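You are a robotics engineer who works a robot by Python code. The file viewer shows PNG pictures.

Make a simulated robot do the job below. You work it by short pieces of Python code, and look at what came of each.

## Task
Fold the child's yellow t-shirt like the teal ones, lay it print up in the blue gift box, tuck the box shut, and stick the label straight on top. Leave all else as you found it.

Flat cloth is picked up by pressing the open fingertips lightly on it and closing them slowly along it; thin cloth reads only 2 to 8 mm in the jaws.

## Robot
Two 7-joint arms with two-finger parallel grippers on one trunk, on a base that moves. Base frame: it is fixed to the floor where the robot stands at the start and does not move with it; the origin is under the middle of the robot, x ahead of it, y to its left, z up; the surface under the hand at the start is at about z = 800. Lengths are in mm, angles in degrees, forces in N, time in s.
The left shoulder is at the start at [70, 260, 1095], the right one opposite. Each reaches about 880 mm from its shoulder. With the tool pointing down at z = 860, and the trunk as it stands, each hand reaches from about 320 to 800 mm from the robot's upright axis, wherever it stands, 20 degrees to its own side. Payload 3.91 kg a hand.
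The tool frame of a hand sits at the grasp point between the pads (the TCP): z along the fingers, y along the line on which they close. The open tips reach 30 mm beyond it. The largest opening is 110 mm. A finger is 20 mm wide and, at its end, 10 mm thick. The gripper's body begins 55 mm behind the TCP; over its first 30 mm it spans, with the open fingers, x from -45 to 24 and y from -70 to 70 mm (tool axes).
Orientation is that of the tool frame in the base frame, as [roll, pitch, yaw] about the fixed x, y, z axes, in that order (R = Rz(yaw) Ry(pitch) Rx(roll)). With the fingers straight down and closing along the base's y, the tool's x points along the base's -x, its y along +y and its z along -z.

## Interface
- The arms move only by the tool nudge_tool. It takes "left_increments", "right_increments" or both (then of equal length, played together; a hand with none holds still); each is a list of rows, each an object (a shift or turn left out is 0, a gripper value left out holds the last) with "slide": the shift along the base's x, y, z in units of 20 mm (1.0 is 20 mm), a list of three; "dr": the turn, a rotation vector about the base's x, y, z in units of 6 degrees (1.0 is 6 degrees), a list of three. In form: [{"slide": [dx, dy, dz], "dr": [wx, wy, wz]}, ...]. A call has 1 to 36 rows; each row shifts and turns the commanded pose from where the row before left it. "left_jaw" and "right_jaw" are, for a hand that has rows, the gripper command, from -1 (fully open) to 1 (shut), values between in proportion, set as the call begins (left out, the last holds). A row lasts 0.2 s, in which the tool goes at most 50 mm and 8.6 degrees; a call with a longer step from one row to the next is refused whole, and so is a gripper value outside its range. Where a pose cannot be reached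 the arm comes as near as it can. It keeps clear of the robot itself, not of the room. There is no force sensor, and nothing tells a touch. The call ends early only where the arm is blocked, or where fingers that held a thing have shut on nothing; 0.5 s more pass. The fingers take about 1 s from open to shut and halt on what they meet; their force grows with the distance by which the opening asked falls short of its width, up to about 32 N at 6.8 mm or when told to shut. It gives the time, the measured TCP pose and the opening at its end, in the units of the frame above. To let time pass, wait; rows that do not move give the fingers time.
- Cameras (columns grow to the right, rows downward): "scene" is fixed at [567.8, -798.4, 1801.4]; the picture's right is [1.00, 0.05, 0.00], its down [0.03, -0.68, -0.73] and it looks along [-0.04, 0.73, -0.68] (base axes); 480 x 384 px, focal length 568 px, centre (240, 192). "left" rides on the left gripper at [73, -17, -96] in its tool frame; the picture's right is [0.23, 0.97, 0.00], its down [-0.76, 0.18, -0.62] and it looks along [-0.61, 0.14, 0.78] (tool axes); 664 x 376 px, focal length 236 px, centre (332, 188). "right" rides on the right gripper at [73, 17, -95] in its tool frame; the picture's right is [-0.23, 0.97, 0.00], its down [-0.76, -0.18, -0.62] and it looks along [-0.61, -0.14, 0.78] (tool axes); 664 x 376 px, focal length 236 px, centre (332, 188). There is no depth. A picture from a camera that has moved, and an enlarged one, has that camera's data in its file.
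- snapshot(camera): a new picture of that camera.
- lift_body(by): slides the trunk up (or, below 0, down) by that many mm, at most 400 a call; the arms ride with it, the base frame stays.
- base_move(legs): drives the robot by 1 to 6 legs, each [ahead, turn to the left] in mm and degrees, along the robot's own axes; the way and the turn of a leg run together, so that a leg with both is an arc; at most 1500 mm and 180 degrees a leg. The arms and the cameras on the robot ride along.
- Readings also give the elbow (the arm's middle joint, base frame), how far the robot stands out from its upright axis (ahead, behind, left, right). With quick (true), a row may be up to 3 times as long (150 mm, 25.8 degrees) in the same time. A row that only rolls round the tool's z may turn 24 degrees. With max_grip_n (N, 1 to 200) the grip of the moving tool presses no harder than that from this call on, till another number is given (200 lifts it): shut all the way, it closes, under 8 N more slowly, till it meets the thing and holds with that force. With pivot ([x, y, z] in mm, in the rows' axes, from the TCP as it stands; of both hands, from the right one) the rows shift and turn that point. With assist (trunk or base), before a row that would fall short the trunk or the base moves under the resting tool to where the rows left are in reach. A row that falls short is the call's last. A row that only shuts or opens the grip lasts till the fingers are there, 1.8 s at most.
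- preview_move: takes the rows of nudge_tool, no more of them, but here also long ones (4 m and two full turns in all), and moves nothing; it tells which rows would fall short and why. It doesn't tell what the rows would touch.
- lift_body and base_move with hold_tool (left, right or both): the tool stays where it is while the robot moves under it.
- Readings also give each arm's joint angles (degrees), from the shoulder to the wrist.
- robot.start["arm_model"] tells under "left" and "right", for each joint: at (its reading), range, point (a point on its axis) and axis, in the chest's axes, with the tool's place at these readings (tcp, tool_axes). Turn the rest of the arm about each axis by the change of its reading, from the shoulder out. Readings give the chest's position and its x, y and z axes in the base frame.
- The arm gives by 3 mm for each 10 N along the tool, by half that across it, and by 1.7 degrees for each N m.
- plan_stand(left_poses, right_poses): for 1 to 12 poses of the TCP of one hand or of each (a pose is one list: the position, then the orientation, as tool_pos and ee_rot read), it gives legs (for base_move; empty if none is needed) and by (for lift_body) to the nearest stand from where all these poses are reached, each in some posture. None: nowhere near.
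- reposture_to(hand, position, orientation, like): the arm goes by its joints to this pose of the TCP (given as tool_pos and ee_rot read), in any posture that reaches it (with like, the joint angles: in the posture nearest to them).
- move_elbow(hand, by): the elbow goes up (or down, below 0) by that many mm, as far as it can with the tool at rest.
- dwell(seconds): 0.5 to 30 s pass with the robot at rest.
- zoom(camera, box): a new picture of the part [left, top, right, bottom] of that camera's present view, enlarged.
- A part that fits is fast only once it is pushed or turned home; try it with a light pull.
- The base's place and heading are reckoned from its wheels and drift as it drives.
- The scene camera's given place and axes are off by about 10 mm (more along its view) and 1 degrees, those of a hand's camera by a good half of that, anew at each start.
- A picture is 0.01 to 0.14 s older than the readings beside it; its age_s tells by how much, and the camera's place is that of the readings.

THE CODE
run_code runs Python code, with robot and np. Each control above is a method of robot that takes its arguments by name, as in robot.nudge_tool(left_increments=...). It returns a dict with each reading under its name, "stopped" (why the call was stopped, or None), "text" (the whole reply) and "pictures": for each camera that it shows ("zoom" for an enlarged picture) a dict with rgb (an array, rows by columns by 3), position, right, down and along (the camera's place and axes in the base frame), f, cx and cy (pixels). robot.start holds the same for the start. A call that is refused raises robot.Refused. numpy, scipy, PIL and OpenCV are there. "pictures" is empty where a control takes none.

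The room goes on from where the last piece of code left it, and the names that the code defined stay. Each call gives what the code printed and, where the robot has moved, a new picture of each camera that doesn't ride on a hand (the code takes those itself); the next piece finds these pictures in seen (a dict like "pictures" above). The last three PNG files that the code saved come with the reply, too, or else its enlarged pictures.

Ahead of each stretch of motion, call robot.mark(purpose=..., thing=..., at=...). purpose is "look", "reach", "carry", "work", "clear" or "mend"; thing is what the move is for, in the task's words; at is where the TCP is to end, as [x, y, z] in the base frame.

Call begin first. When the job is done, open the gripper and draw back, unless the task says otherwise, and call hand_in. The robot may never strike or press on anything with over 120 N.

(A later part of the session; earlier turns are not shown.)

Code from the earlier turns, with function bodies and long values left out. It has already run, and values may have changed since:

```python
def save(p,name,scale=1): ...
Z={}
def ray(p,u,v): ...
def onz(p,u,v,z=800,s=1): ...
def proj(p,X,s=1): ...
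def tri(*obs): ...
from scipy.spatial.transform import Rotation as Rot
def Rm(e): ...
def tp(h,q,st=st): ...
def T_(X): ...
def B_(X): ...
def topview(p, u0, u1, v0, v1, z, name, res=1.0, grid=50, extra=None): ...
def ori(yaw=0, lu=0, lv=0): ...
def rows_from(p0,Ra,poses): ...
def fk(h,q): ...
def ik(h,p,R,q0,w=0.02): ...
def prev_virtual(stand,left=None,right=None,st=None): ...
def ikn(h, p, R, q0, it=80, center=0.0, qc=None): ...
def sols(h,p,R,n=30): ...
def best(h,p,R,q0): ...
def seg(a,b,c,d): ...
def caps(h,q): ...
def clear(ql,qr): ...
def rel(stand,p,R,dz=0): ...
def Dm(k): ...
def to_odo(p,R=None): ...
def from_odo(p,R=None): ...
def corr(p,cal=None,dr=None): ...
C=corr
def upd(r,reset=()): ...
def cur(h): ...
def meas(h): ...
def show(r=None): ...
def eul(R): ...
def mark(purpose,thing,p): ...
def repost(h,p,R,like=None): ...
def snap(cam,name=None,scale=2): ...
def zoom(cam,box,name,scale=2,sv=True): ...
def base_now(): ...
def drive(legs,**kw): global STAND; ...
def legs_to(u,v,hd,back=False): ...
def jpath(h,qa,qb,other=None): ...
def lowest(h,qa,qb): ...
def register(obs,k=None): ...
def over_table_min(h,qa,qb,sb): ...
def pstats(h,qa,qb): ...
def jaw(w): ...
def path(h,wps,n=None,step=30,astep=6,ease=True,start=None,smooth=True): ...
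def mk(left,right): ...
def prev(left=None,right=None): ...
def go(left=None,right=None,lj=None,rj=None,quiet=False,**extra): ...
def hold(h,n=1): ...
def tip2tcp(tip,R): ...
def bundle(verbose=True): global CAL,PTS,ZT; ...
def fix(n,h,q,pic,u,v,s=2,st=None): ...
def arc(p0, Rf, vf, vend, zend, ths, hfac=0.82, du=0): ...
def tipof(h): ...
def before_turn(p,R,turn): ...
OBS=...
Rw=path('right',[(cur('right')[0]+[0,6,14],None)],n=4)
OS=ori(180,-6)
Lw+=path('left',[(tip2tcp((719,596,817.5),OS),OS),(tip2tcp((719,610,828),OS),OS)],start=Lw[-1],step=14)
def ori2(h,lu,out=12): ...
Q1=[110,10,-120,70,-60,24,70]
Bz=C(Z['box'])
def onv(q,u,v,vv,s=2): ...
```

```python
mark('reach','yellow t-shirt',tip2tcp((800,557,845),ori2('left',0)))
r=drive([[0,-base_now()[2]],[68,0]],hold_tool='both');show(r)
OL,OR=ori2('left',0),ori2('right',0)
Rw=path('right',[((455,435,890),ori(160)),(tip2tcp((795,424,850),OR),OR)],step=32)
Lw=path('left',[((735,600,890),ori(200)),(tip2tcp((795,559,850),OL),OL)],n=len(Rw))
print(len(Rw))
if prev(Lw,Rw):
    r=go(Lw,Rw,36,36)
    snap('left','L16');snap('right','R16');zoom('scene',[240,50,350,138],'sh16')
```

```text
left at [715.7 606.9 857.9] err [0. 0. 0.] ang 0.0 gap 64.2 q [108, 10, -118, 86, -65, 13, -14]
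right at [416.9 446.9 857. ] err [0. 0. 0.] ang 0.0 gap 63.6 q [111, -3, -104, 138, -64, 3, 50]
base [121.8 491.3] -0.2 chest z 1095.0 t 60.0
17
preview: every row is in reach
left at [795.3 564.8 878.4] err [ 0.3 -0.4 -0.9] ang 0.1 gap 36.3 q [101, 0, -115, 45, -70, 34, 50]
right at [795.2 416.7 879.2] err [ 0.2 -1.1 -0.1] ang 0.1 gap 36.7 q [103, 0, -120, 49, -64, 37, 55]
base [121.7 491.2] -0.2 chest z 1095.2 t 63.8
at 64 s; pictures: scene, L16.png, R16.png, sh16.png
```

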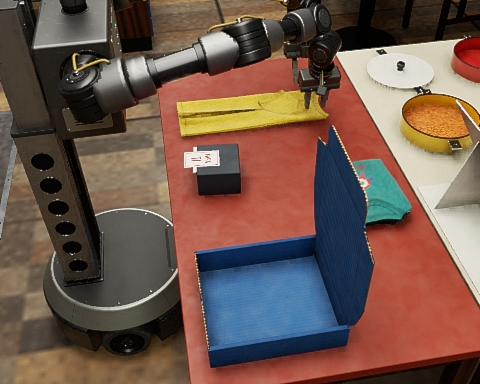

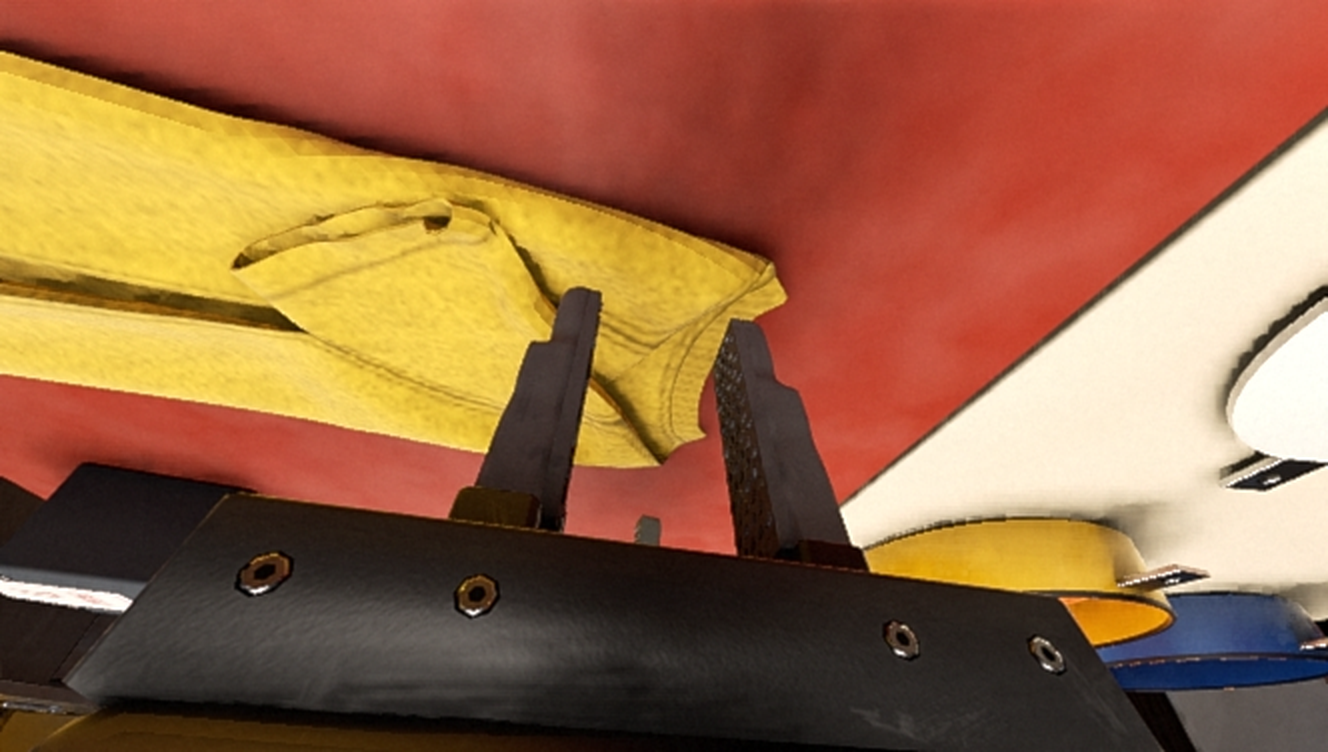

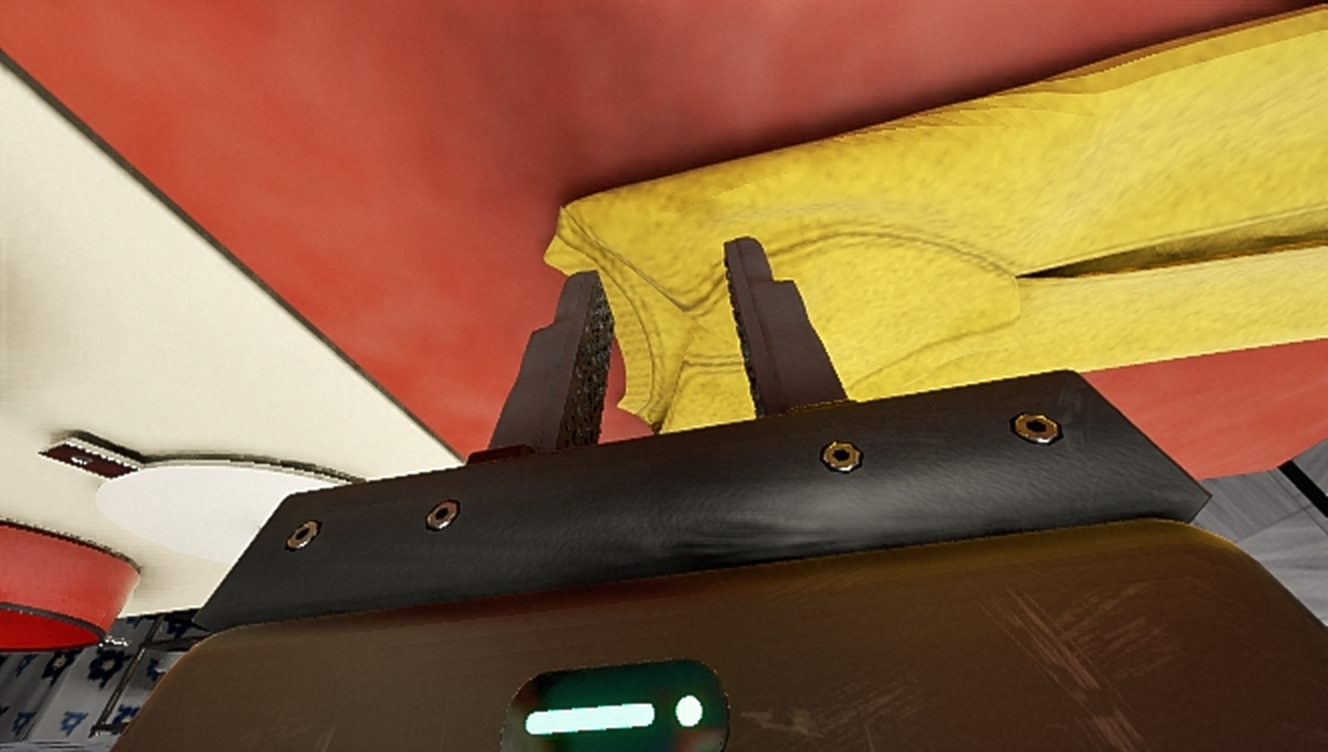

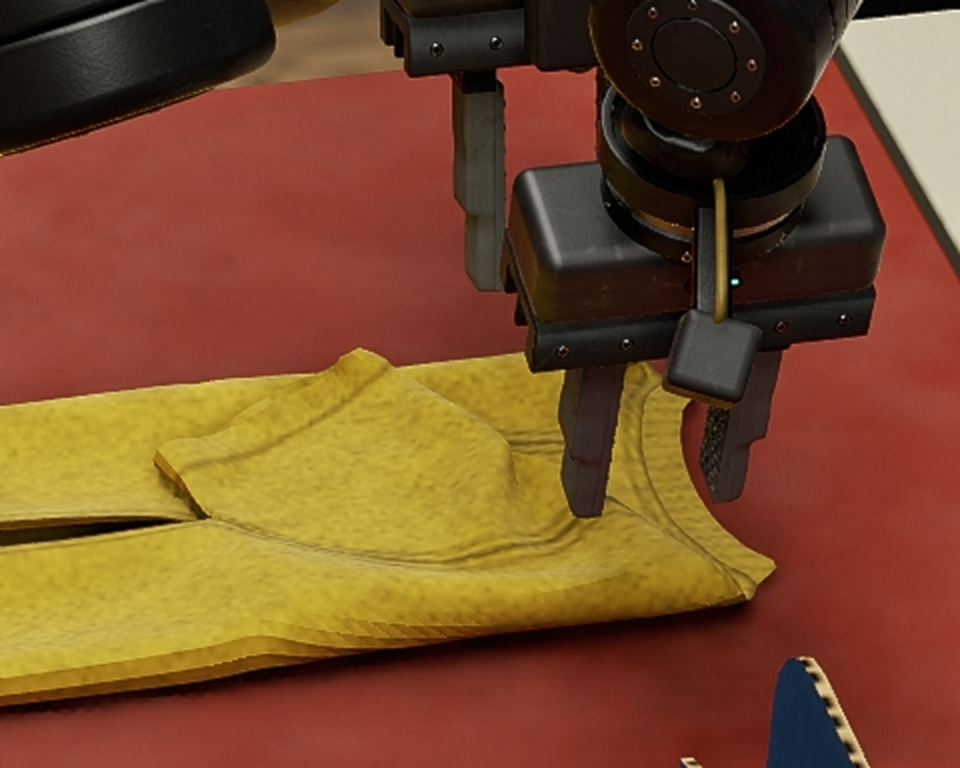

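```python
L16,R16,S16=Z['L16'],Z['R16'],Z['sh16']
fix('r16a','right',(10,18.3,30),S16,602,516);fix('r16b','right',(10,-18.3,30),S16,716,501)
OBS+=[('nR',L16,706,438,2),('nR',R16,543,259,2),('nR',S16,776,566,2),('nR',Z['cuff'],820,391,2),
      ('cR',L16,662,465,2),('cR',R16,561,208,2),('cR',S16,751,600,2),
      ('nL',L16,788,299,2),('nL',R16,616,405,2),('nL',Z['cuff'],740,219,2),
      ('cL',L16,772,261,2),('cL',Z['cuff'],680,172,2),
      ('ap',L16,304,331,2),('ap',R16,1014,276,2),('ap',S16,207,518,2),
      ('cf',L16,231,267,2),('cf',S16,155,460,2)]
bundle(False);show();print({n:T_(PTS[n]) for n in ['nR','cR','nL','cL','ap','cf']})
for z in (805,810):
    print('L edge',[T_(onz(C(L16),*uv,z,2))[:2] for uv in [(700,239),(620,212),(450,168),(200,110),(1,50)]])
    print('R edge',[T_(onz(C(R16),*uv,z,2))[:2] for uv in [(620,183),(720,163),(900,118),(1100,65),(1326,5)]])
```

```text
cost 42.716212995098935 zt 799.8093915052656 +- 1.075138345991575 {1: [-4.95, 5.25, 0.52], 2: [-11.18, 7.94, 0.04], 3: [-2.57, 3.15, 0.74]}
scene [0.43, -10.3, -1.39, -0.34, -1.27, 0.4]
left [0.89, -8.72, 3.36, -0.48, 0.08, 0.14]
right [-2.53, 6.73, -0.78, -0.43, 0.58, 0.19]
left at [795.6 570.4 878.4] err [ 0.3 -0.4 -0.9] ang 0.1 gap 36.3 q [101, 0, -115, 45, -70, 34, 50]
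right at [797.5 422.3 879.2] err [ 0.2 -1.1 -0.1] ang 0.1 gap 36.7 q [103, 0, -120, 49, -64, 37, 55]
base [123.  488.2] 0.5 chest z 1095.2 t 63.8
{'nR': array([848.8, 441.4, 803.4]), 'cR': array([831.4, 416.4, 810.7]), 'nL': array([849.7, 549.1, 802.4]), 'cL': array([832.5, 570.4, 811.1]), 'ap': array([658.9, 489.9, 815.2]), 'cf': array([646.4, 522.5, 818.7])}
L edge [array([806.8, 568.4]), array([777.6, 571.5]), array([722.3, 572.8]), array([651.1, 572.2]), array([604.1, 576. ])]
R edge [array([810.1, 417.2]), array([774.7, 418.2]), array([715.2, 416.9]), array([656.2, 414.7]), array([597.2, 412.5])]
L edge [array([805.7, 571.7]), array([777.6, 574.7]), array([724.3, 575.9]), array([655.5, 575.4]), array([610.1, 579. ])]
R edge [array([809.4, 414.6]), array([775.1, 415.6]), array([717.4, 414.3]), array([660.3, 412.2]), array([603.2, 410. ])]
at 64 s; pictures: none, as the robot has not moved
```

```python
Lw=path('left',[(tip2tcp((808,558,822),OL),OL),(tip2tcp((808,558,803.3),OL),OL)],n=6)
Rw=path('right',[(tip2tcp((807,429,822),OR),OR),(tip2tcp((807,429,803.3),OR),OR)],n=6)
if prev(Lw,Rw):
    mark('reach','yellow t-shirt',Lw[-1][0])
    r=go(Lw,Rw)
    snap('left','L17',1.5);snap('right','R17',1.5);zoom('scene',[270,70,350,134],'sh17')
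```

```text
preview: every row is in reach
left at [807.4 564.1 835.5] err [-0.6 -0.1  2.9] ang 0.1 gap 36.3 q [96, -5, -121, 35, -66, 38, 47]
right at [806.3 422.4 834.9] err [-0.7 -0.4  2.3] ang 0.1 gap 35.5 q [98, -2, -123, 42, -61, 38, 54]
base [123.  488.2] 0.5 chest z 1095.4 t 65.7
at 66 s; pictures: scene, L17.png, R17.png, sh17.png
```

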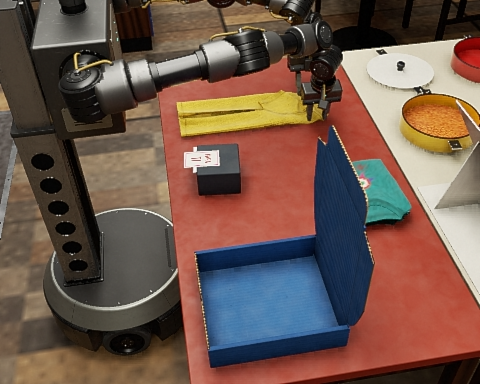

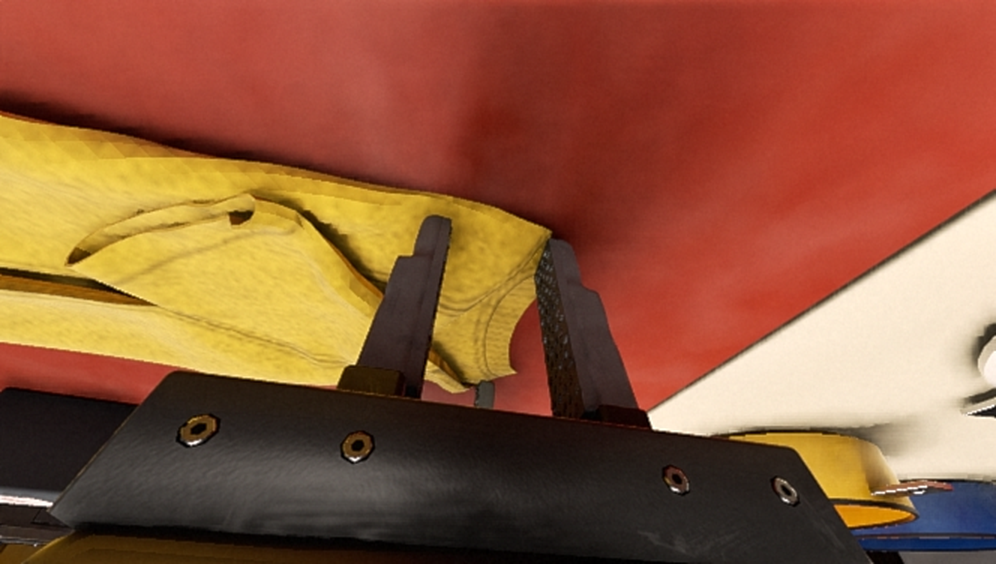

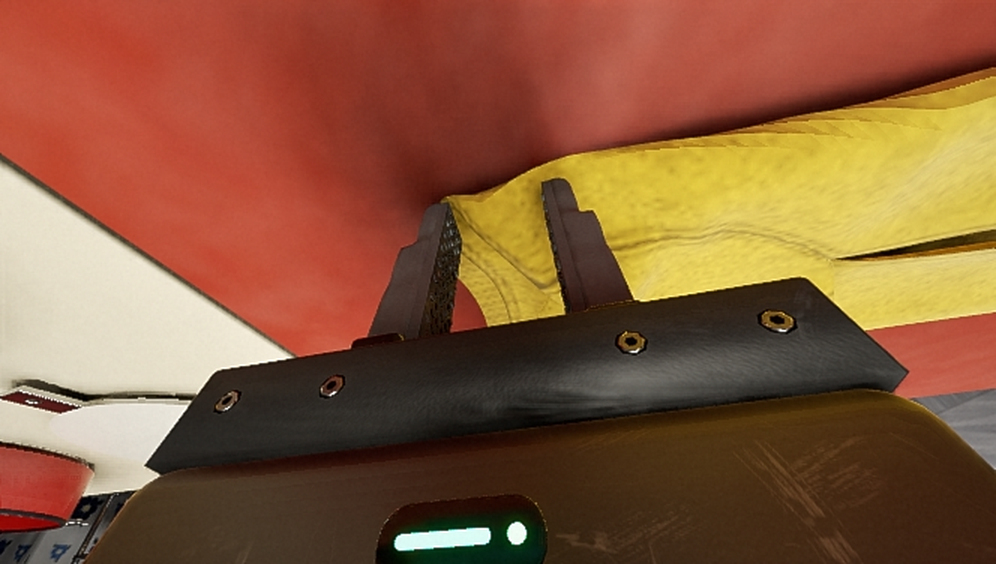

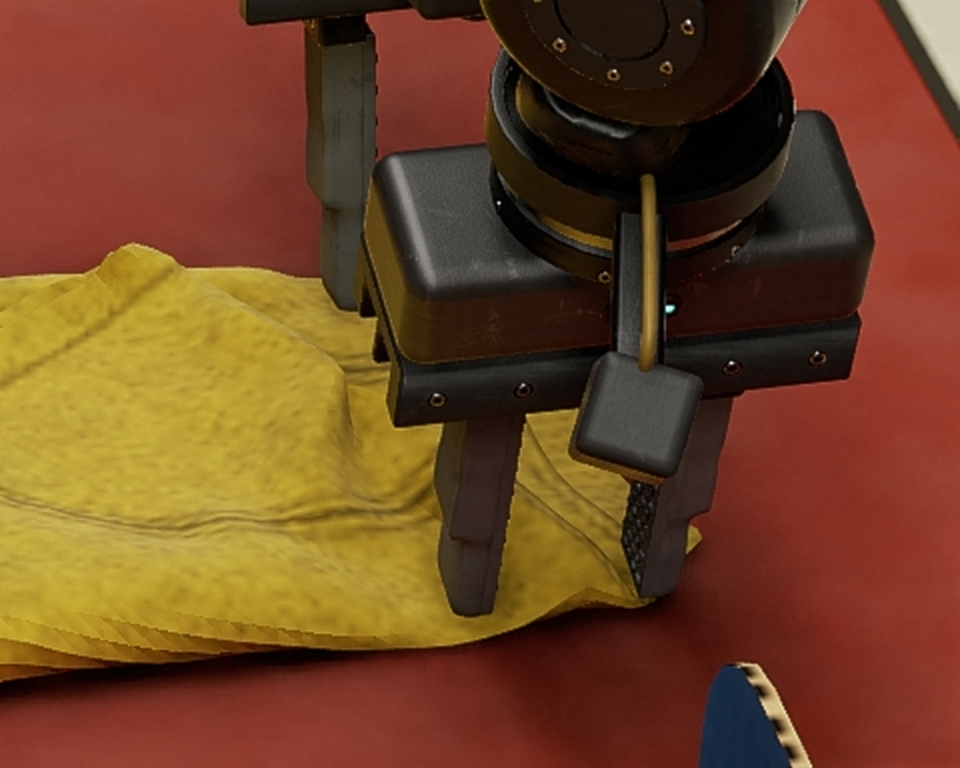

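```python
mark('work','yellow t-shirt',cur('left')[0]+[-14,0,0])
d=np.array([-14,0,0.5])
Lw=path('left',[(cur('left')[0]+d,None)],n=5);Rw=path('right',[(cur('right')[0]+d,None)],n=5)
r=go(Lw+Lw[-1:]*2,Rw,0,0,max_grip_n=7.5)
snap('left','L18',1.5);snap('right','R18',1.5);zoom('scene',[270,70,350,134],'sh18')
```

```text
left at [793.8 564.1 835.2] err [-0.2 -0.1  2.1] ang 0.3 gap 6.7 q [97, -1, -114, 44, -67, 30, 50]
right at [792.3 423.2 834.9] err [-0.7  0.5  1.8] ang 0.1 gap 6.7 q [99, 1, -118, 50, -62, 32, 56]
base [123.  488.2] 0.5 chest z 1095.3 t 68.0
at 68 s; pictures: scene, L18.png, R18.png, sh18.png
```

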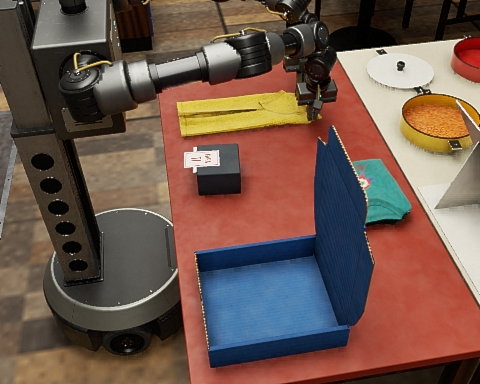

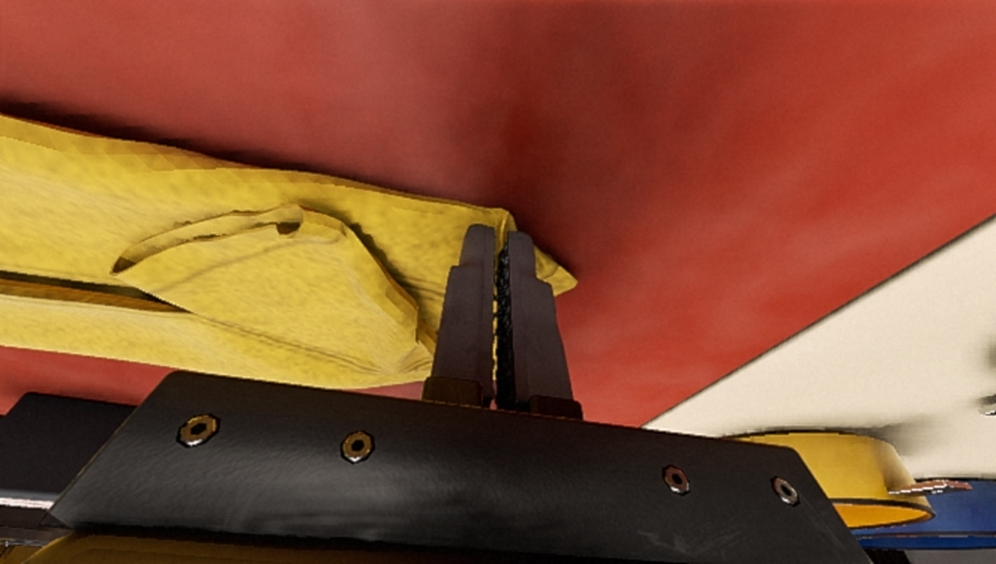

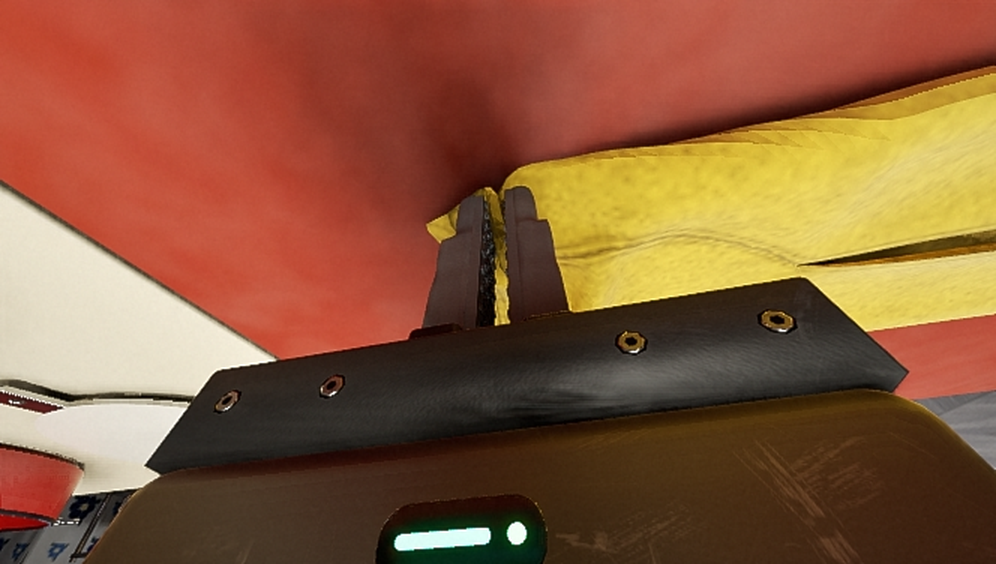

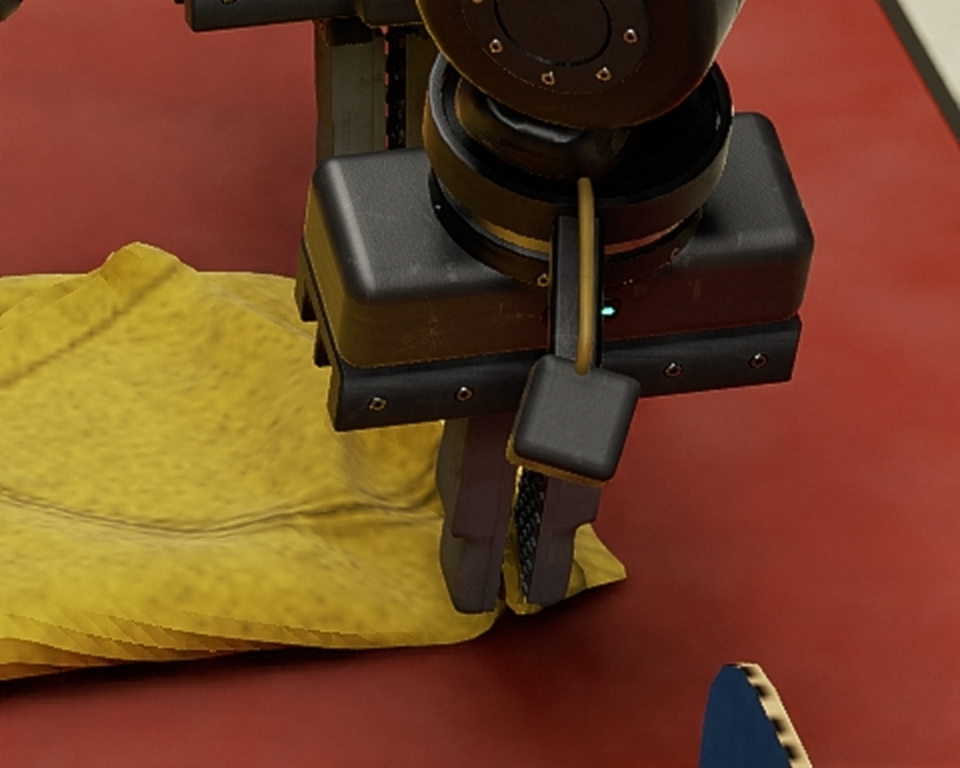

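```python
def both(wps,vl=558,vr=429,out=12,**kw):
    res=[]
    for h,v in (('left',vl),('right',vr)):
        res.append(path(h,[(tip2tcp((u,v,z),ori2(h,lu,out)),ori2(h,lu,out)) for u,z,lu in wps],**kw))
    return res
Lw,Rw=both([(780,850,-5),(745,905,-12),(700,940,-18)],n=11)
if prev(Lw,Rw):
    mark('work','yellow t-shirt',Lw[-1][0])
    r=go(Lw,Rw)
snap('left','L19',1.5);snap('right','R19',1.5);zoom('scene',[160,20,350,172],'sh19');
```

```text
preview: every row is in reach
left at [691.1 564.6 968.2] err [0.1 0.4 0.3] ang 0.2 gap 3.4 q [112, 18, -100, 102, -69, 4, 83]
right at [691.  422.9 967.9] err [ 0.1  0.1 -0. ] ang 0.2 gap 4.8 q [114, 18, -103, 103, -66, 4, 86]
base [123.  488.2] 0.5 chest z 1094.5 t 70.9
at 71 s; pictures: scene, L19.png, R19.png, sh19.png
```

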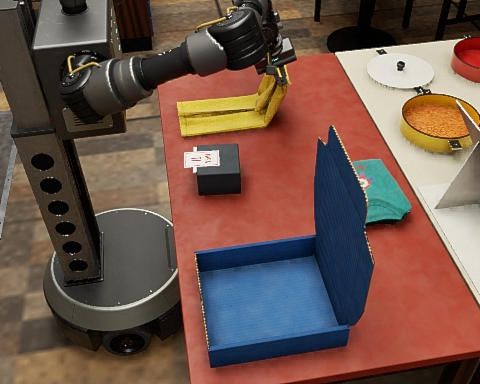

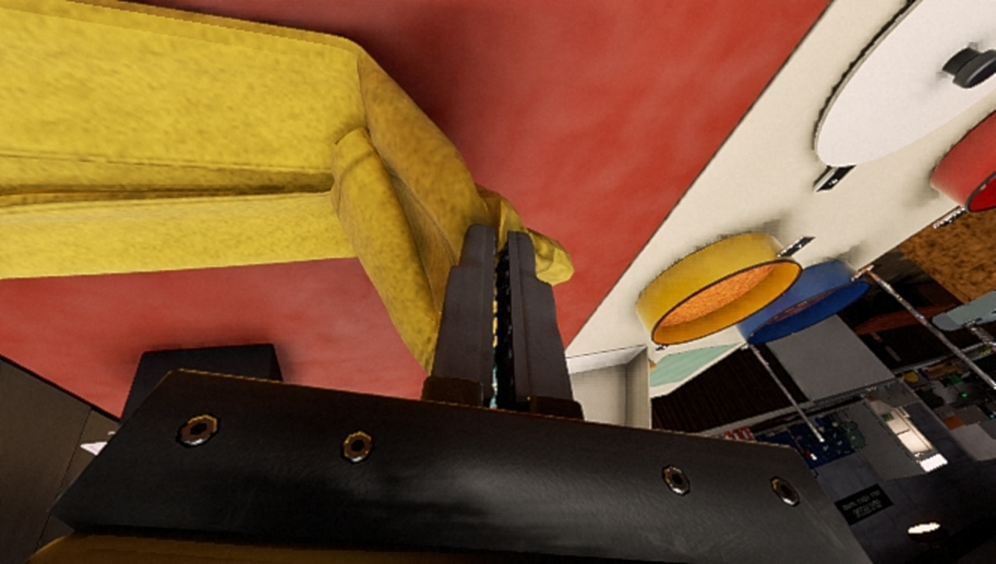

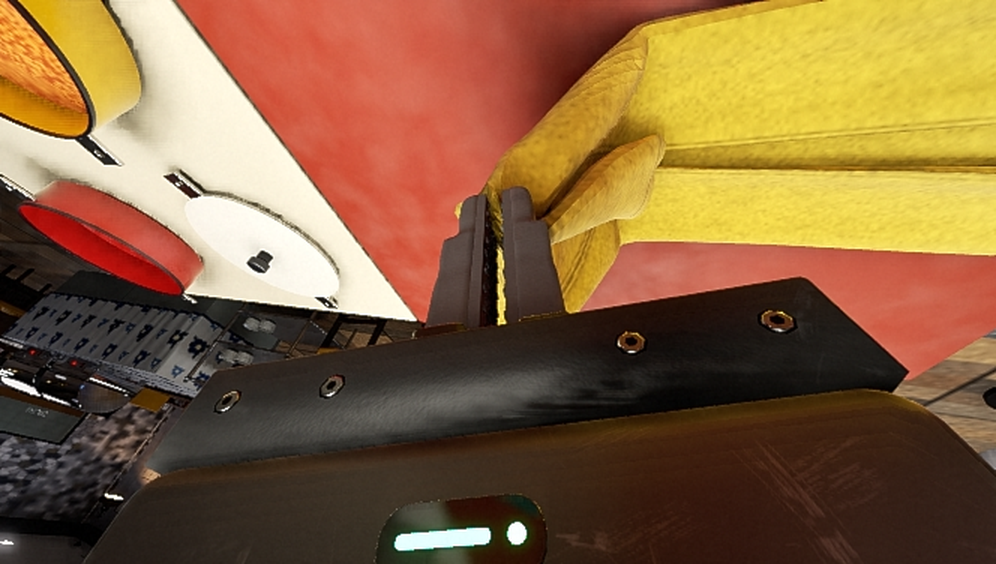

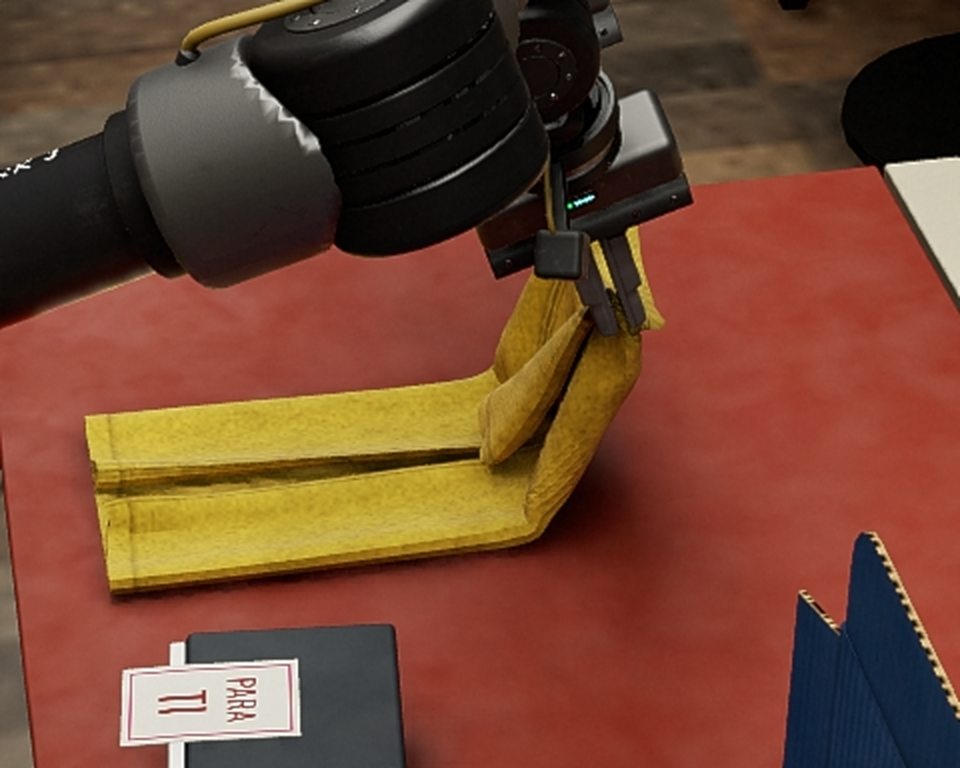

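```python
zoom('scene',[235,55,315,119],'slv19',sv=True)
mark('work','yellow t-shirt',cur('left')[0]+[-160,0,0])
r=drive([[-160,0]]);show(r)
snap('left','L20',1.5);snap('right','R20',1.5);zoom('scene',[160,20,350,172],'sh20');
```

```text
left at [537.6 562.7 967.1] err [0. 0. 0.] ang 0.0 gap 3.4 q [112, 18, -100, 102, -69, 4, 83]
right at [537.4 421.  967.1] err [0. 0. 0.] ang 0.0 gap 4.8 q [114, 18, -103, 103, -66, 4, 86]
base [-26.6 486.3] 0.5 chest z 1094.5 t 73.2
at 73 s; pictures: scene, L20.png, R20.png, sh20.png
```

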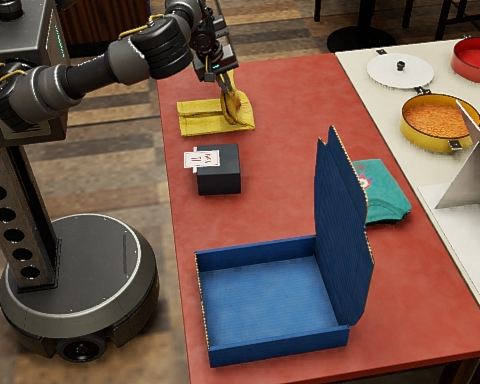

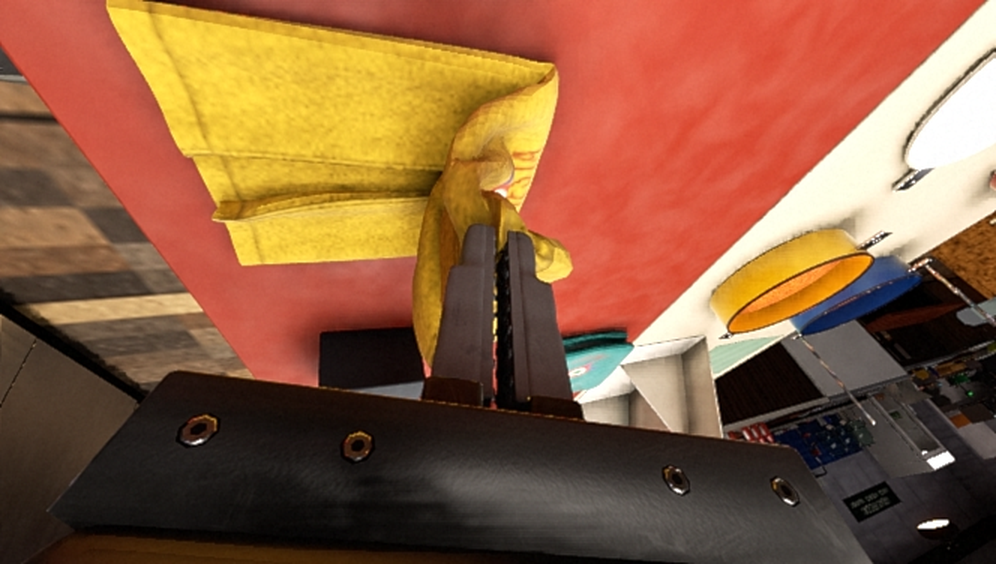

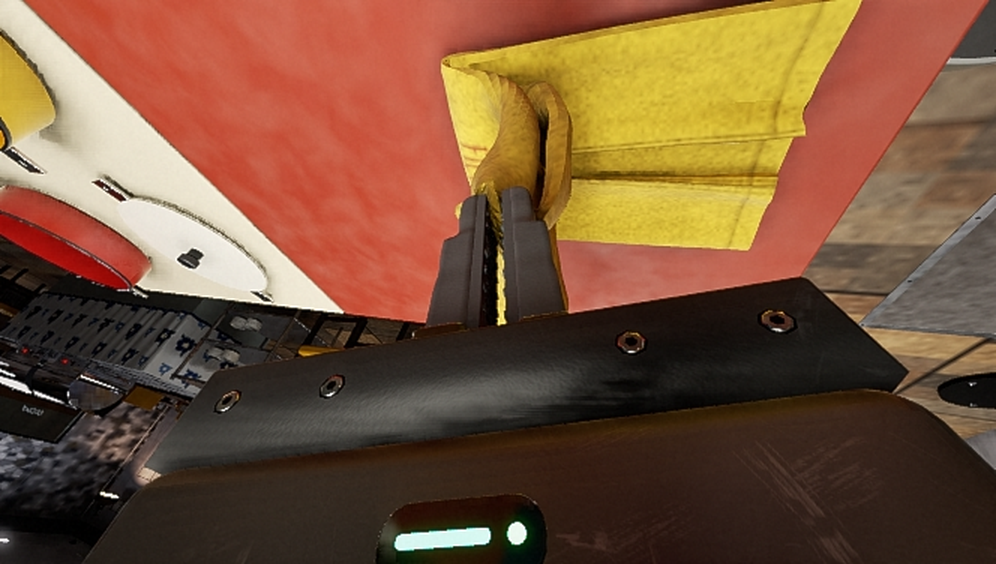

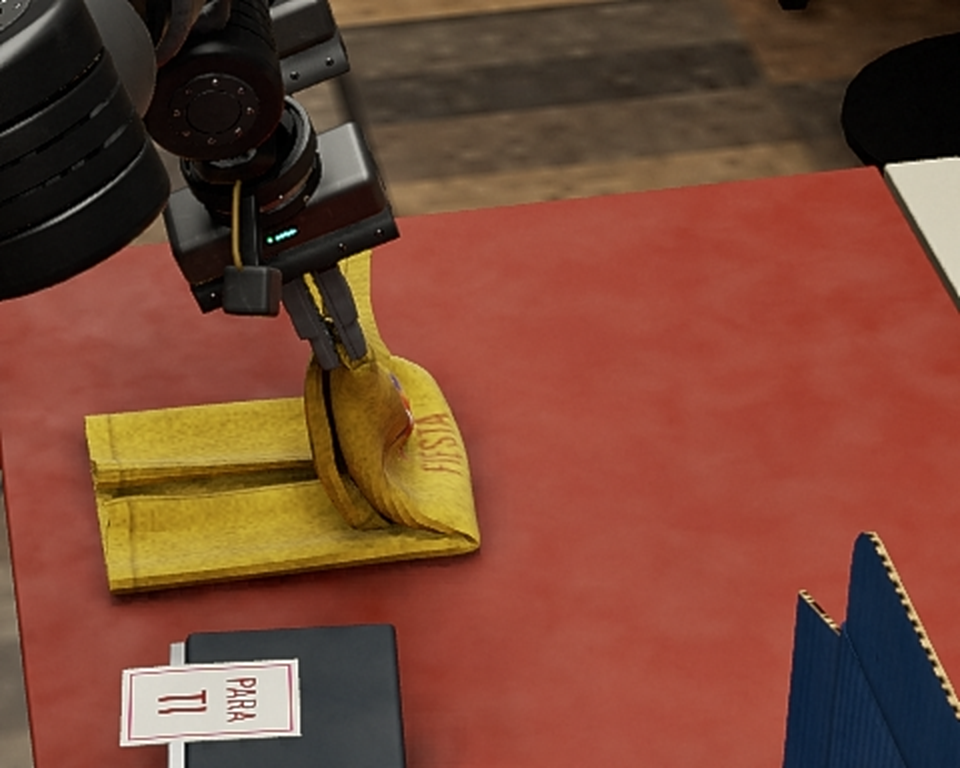

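```python
S20=C(Z['sh20'])
for uv,z in [((480,548),810),((110,592),803),((86,416),812),((425,365),820)]: print(uv,T_(onz(S20,*uv,z,2)))
for n,uvs in (('L20',[(557,68),(108,3),(242,265)]),('R20',[(441,62),(751,249),(860,2)])): print(n,[T_(onz(C(Z[n]),*uv,810,1.5)) for uv in uvs])
zoom('scene',[205,70,285,140],'slv20');zoom('right',[270,20,440,190],'Rslv',2);zoom('left',[240,30,420,260],'Lslv',2);
```

```text
(480, 548) [616.6 407.8 810. ]
(110, 592) [403.  416.2 803. ]
(86, 416) [404.  582.1 812. ]
(425, 365) [614.9 585.  820. ]
L20 [array([617.5, 577. , 810. ]), array([403.7, 576.6, 810. ]), array([404.3, 405.6, 810. ])]
R20 [array([618.8, 414.6, 810. ]), array([400. , 582.3, 810. ]), array([404.2, 415.6, 810. ])]
at 73 s; pictures: slv20.png, Rslv.png, Lslv.png
```

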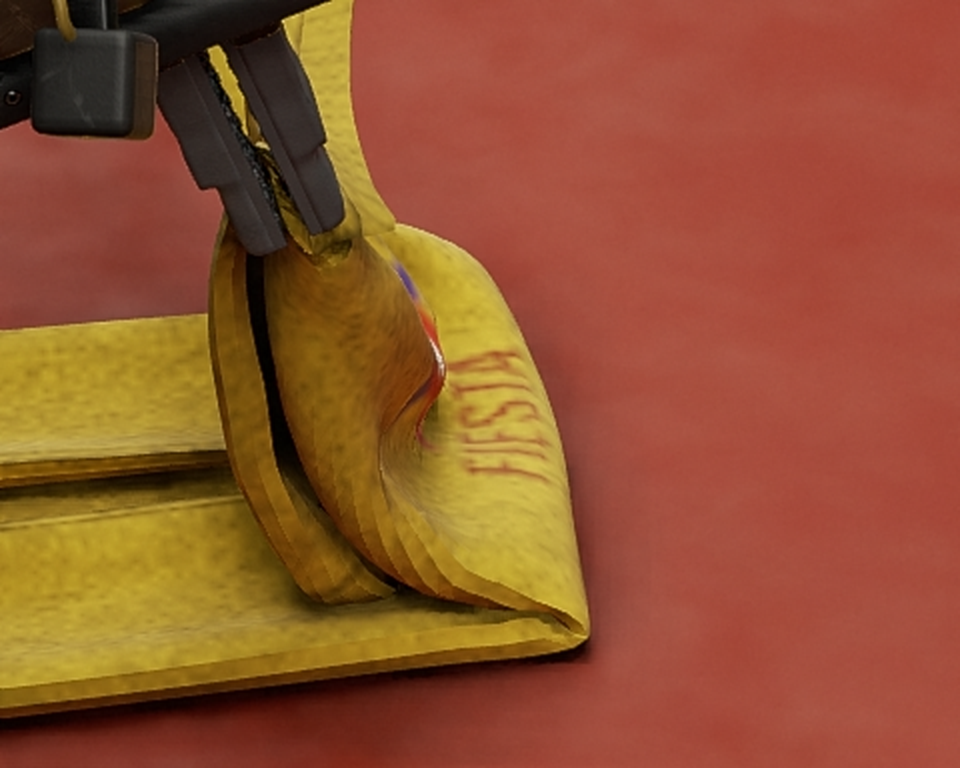

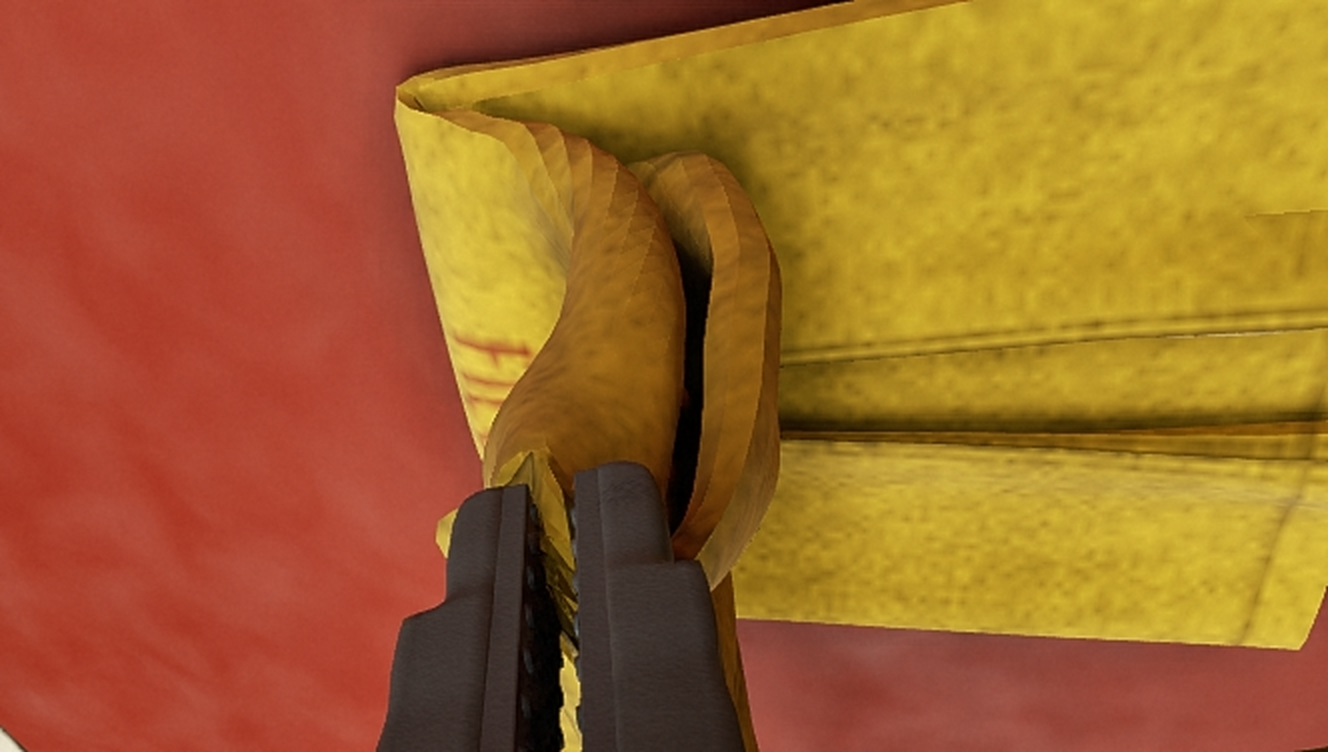

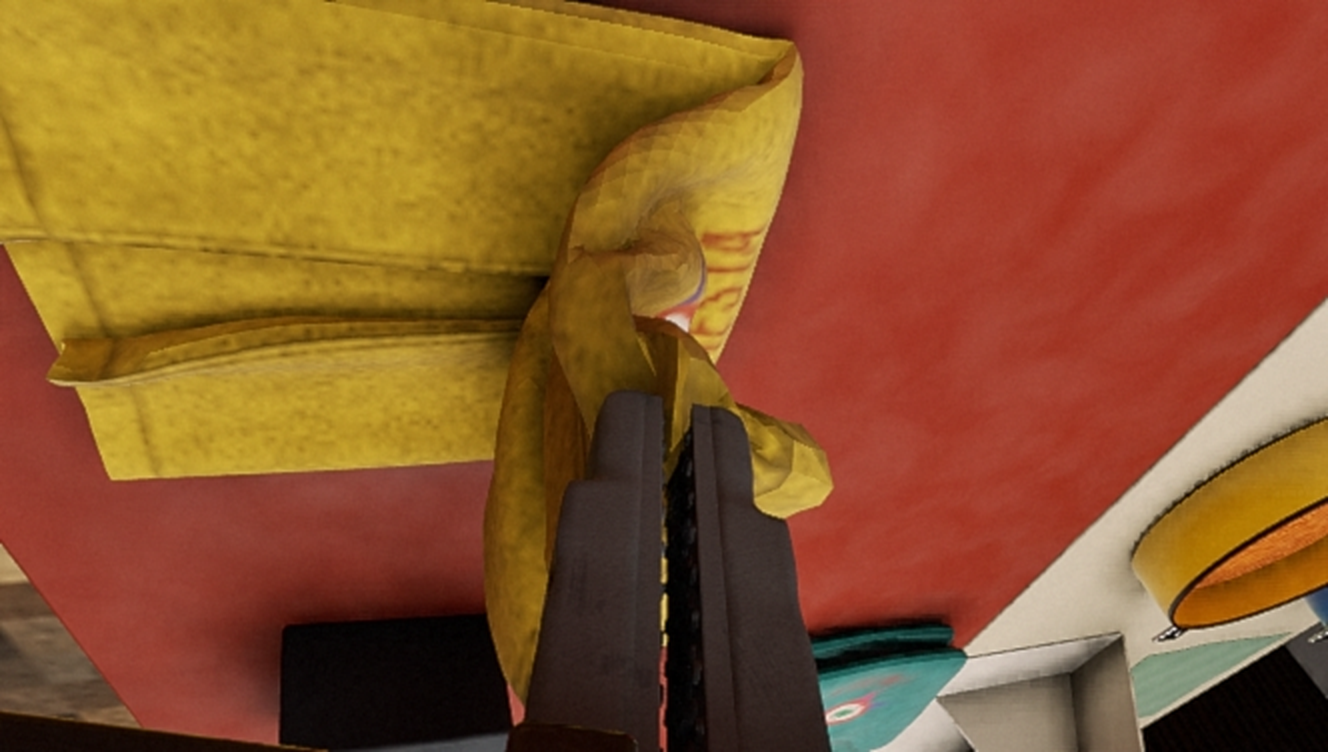

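```python
Lw,Rw=both([(500,898,-28),(470,858,-35),(455,833,-39)],vl=560,vr=431,n=11)
if prev(Lw,Rw):
    mark('work','yellow t-shirt',Lw[-1][0])
    r=go(Lw,Rw)
snap('left','L21',1.5);snap('right','R21',1.5);zoom('scene',[150,60,280,164],'sh21');
```

```text
preview: every row is in reach
left at [435.5 566.7 856.4] err [-1.1  0.5  0.6] ang 0.1 gap 3.4 q [109, 6, -120, 136, -70, -44, 123]
right at [435.6 425.3 855.9] err [-1.   0.5  0.1] ang 0.2 gap 4.8 q [110, 3, -121, 135, -70, -43, 128]
base [-26.6 486.3] 0.5 chest z 1094.1 t 75.8
at 76 s; pictures: scene, L21.png, R21.png, sh21.png
```

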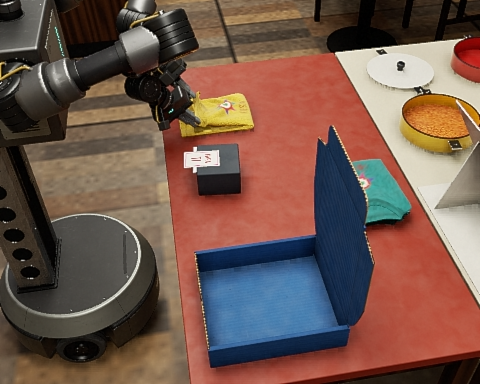

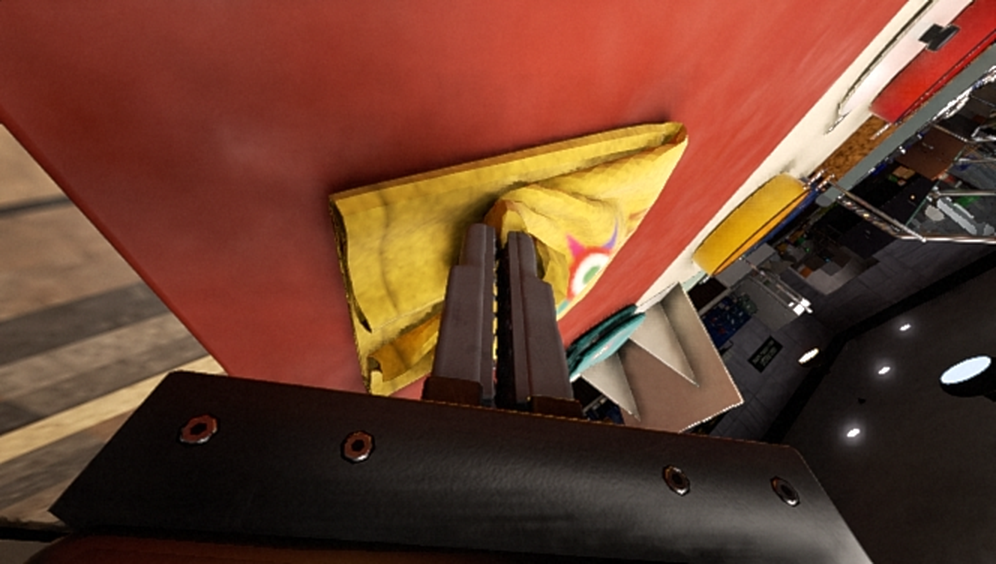

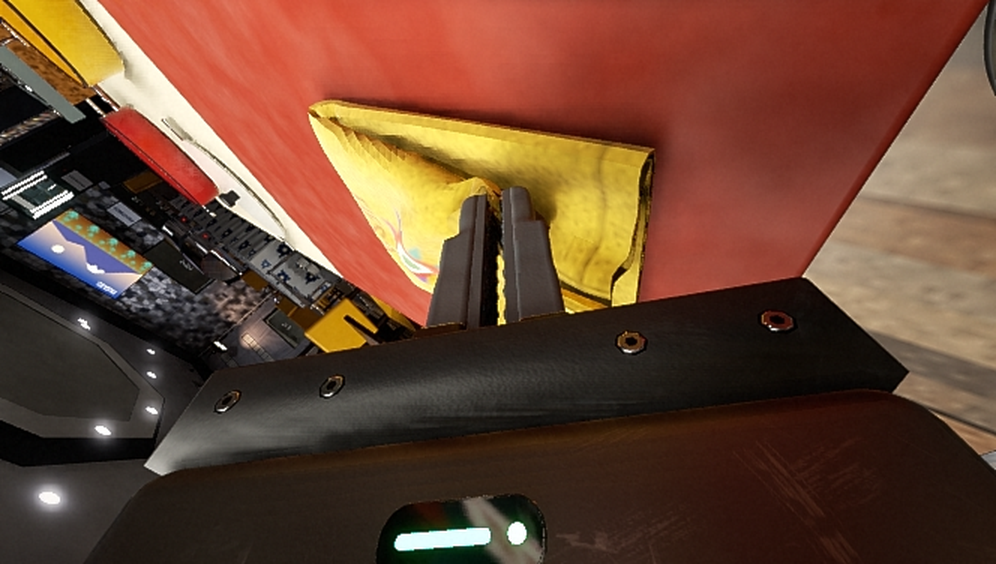

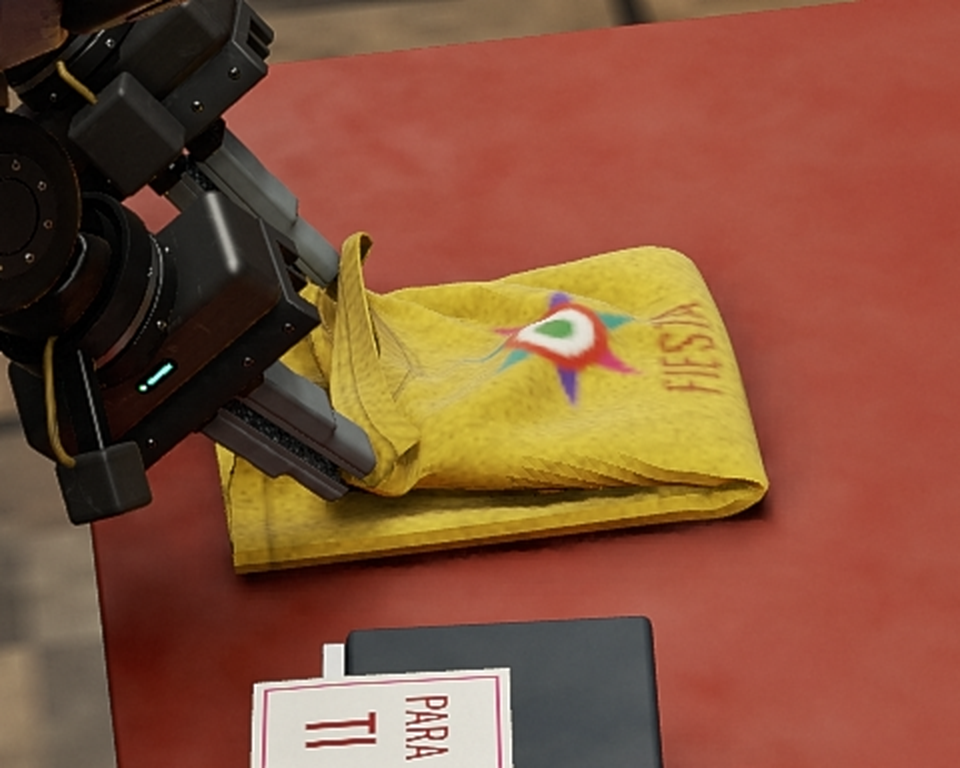

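```python
Lw,Rw=both([(448,830,-39)],vl=565,vr=426,n=3)
r=go(Lw,Rw)
mark('clear','yellow t-shirt',cur('left')[0]+[-12,0,14])
Lw,Rw=both([(436,843,-35)],vl=565,vr=426,n=4)
if prev(Lw,Rw): r=go(Lw,Rw,46,46)
snap('left','L22',1.5);snap('right','R22',1.5);zoom('scene',[150,60,280,164],'sh22');
```

```text
left at [429.  571.3 853.4] err [-0.5  0.1  0.6] ang 0.2 gap 3.4 q [109, 6, -120, 137, -71, -45, 126]
right at [428.4 419.3 853. ] err [-1.2 -0.4  0.2] ang 0.1 gap 4.8 q [110, 2, -122, 137, -71, -44, 131]
base [-26.6 486.3] 0.5 chest z 1094.1 t 76.8
preview: every row is in reach
left at [418.4 571.2 867.6] err [-0.7  0.   0.6] ang 0.2 gap 46.4 q [111, 8, -117, 138, -69, -38, 124]
right at [418.3 419.6 867. ] err [-0.9 -0.2 -0. ] ang 0.2 gap 46.2 q [113, 4, -118, 138, -69, -38, 129]
base [-26.6 486.3] 0.5 chest z 1094.1 t 78.2
at 78 s; pictures: scene, L22.png, R22.png, sh22.png
```

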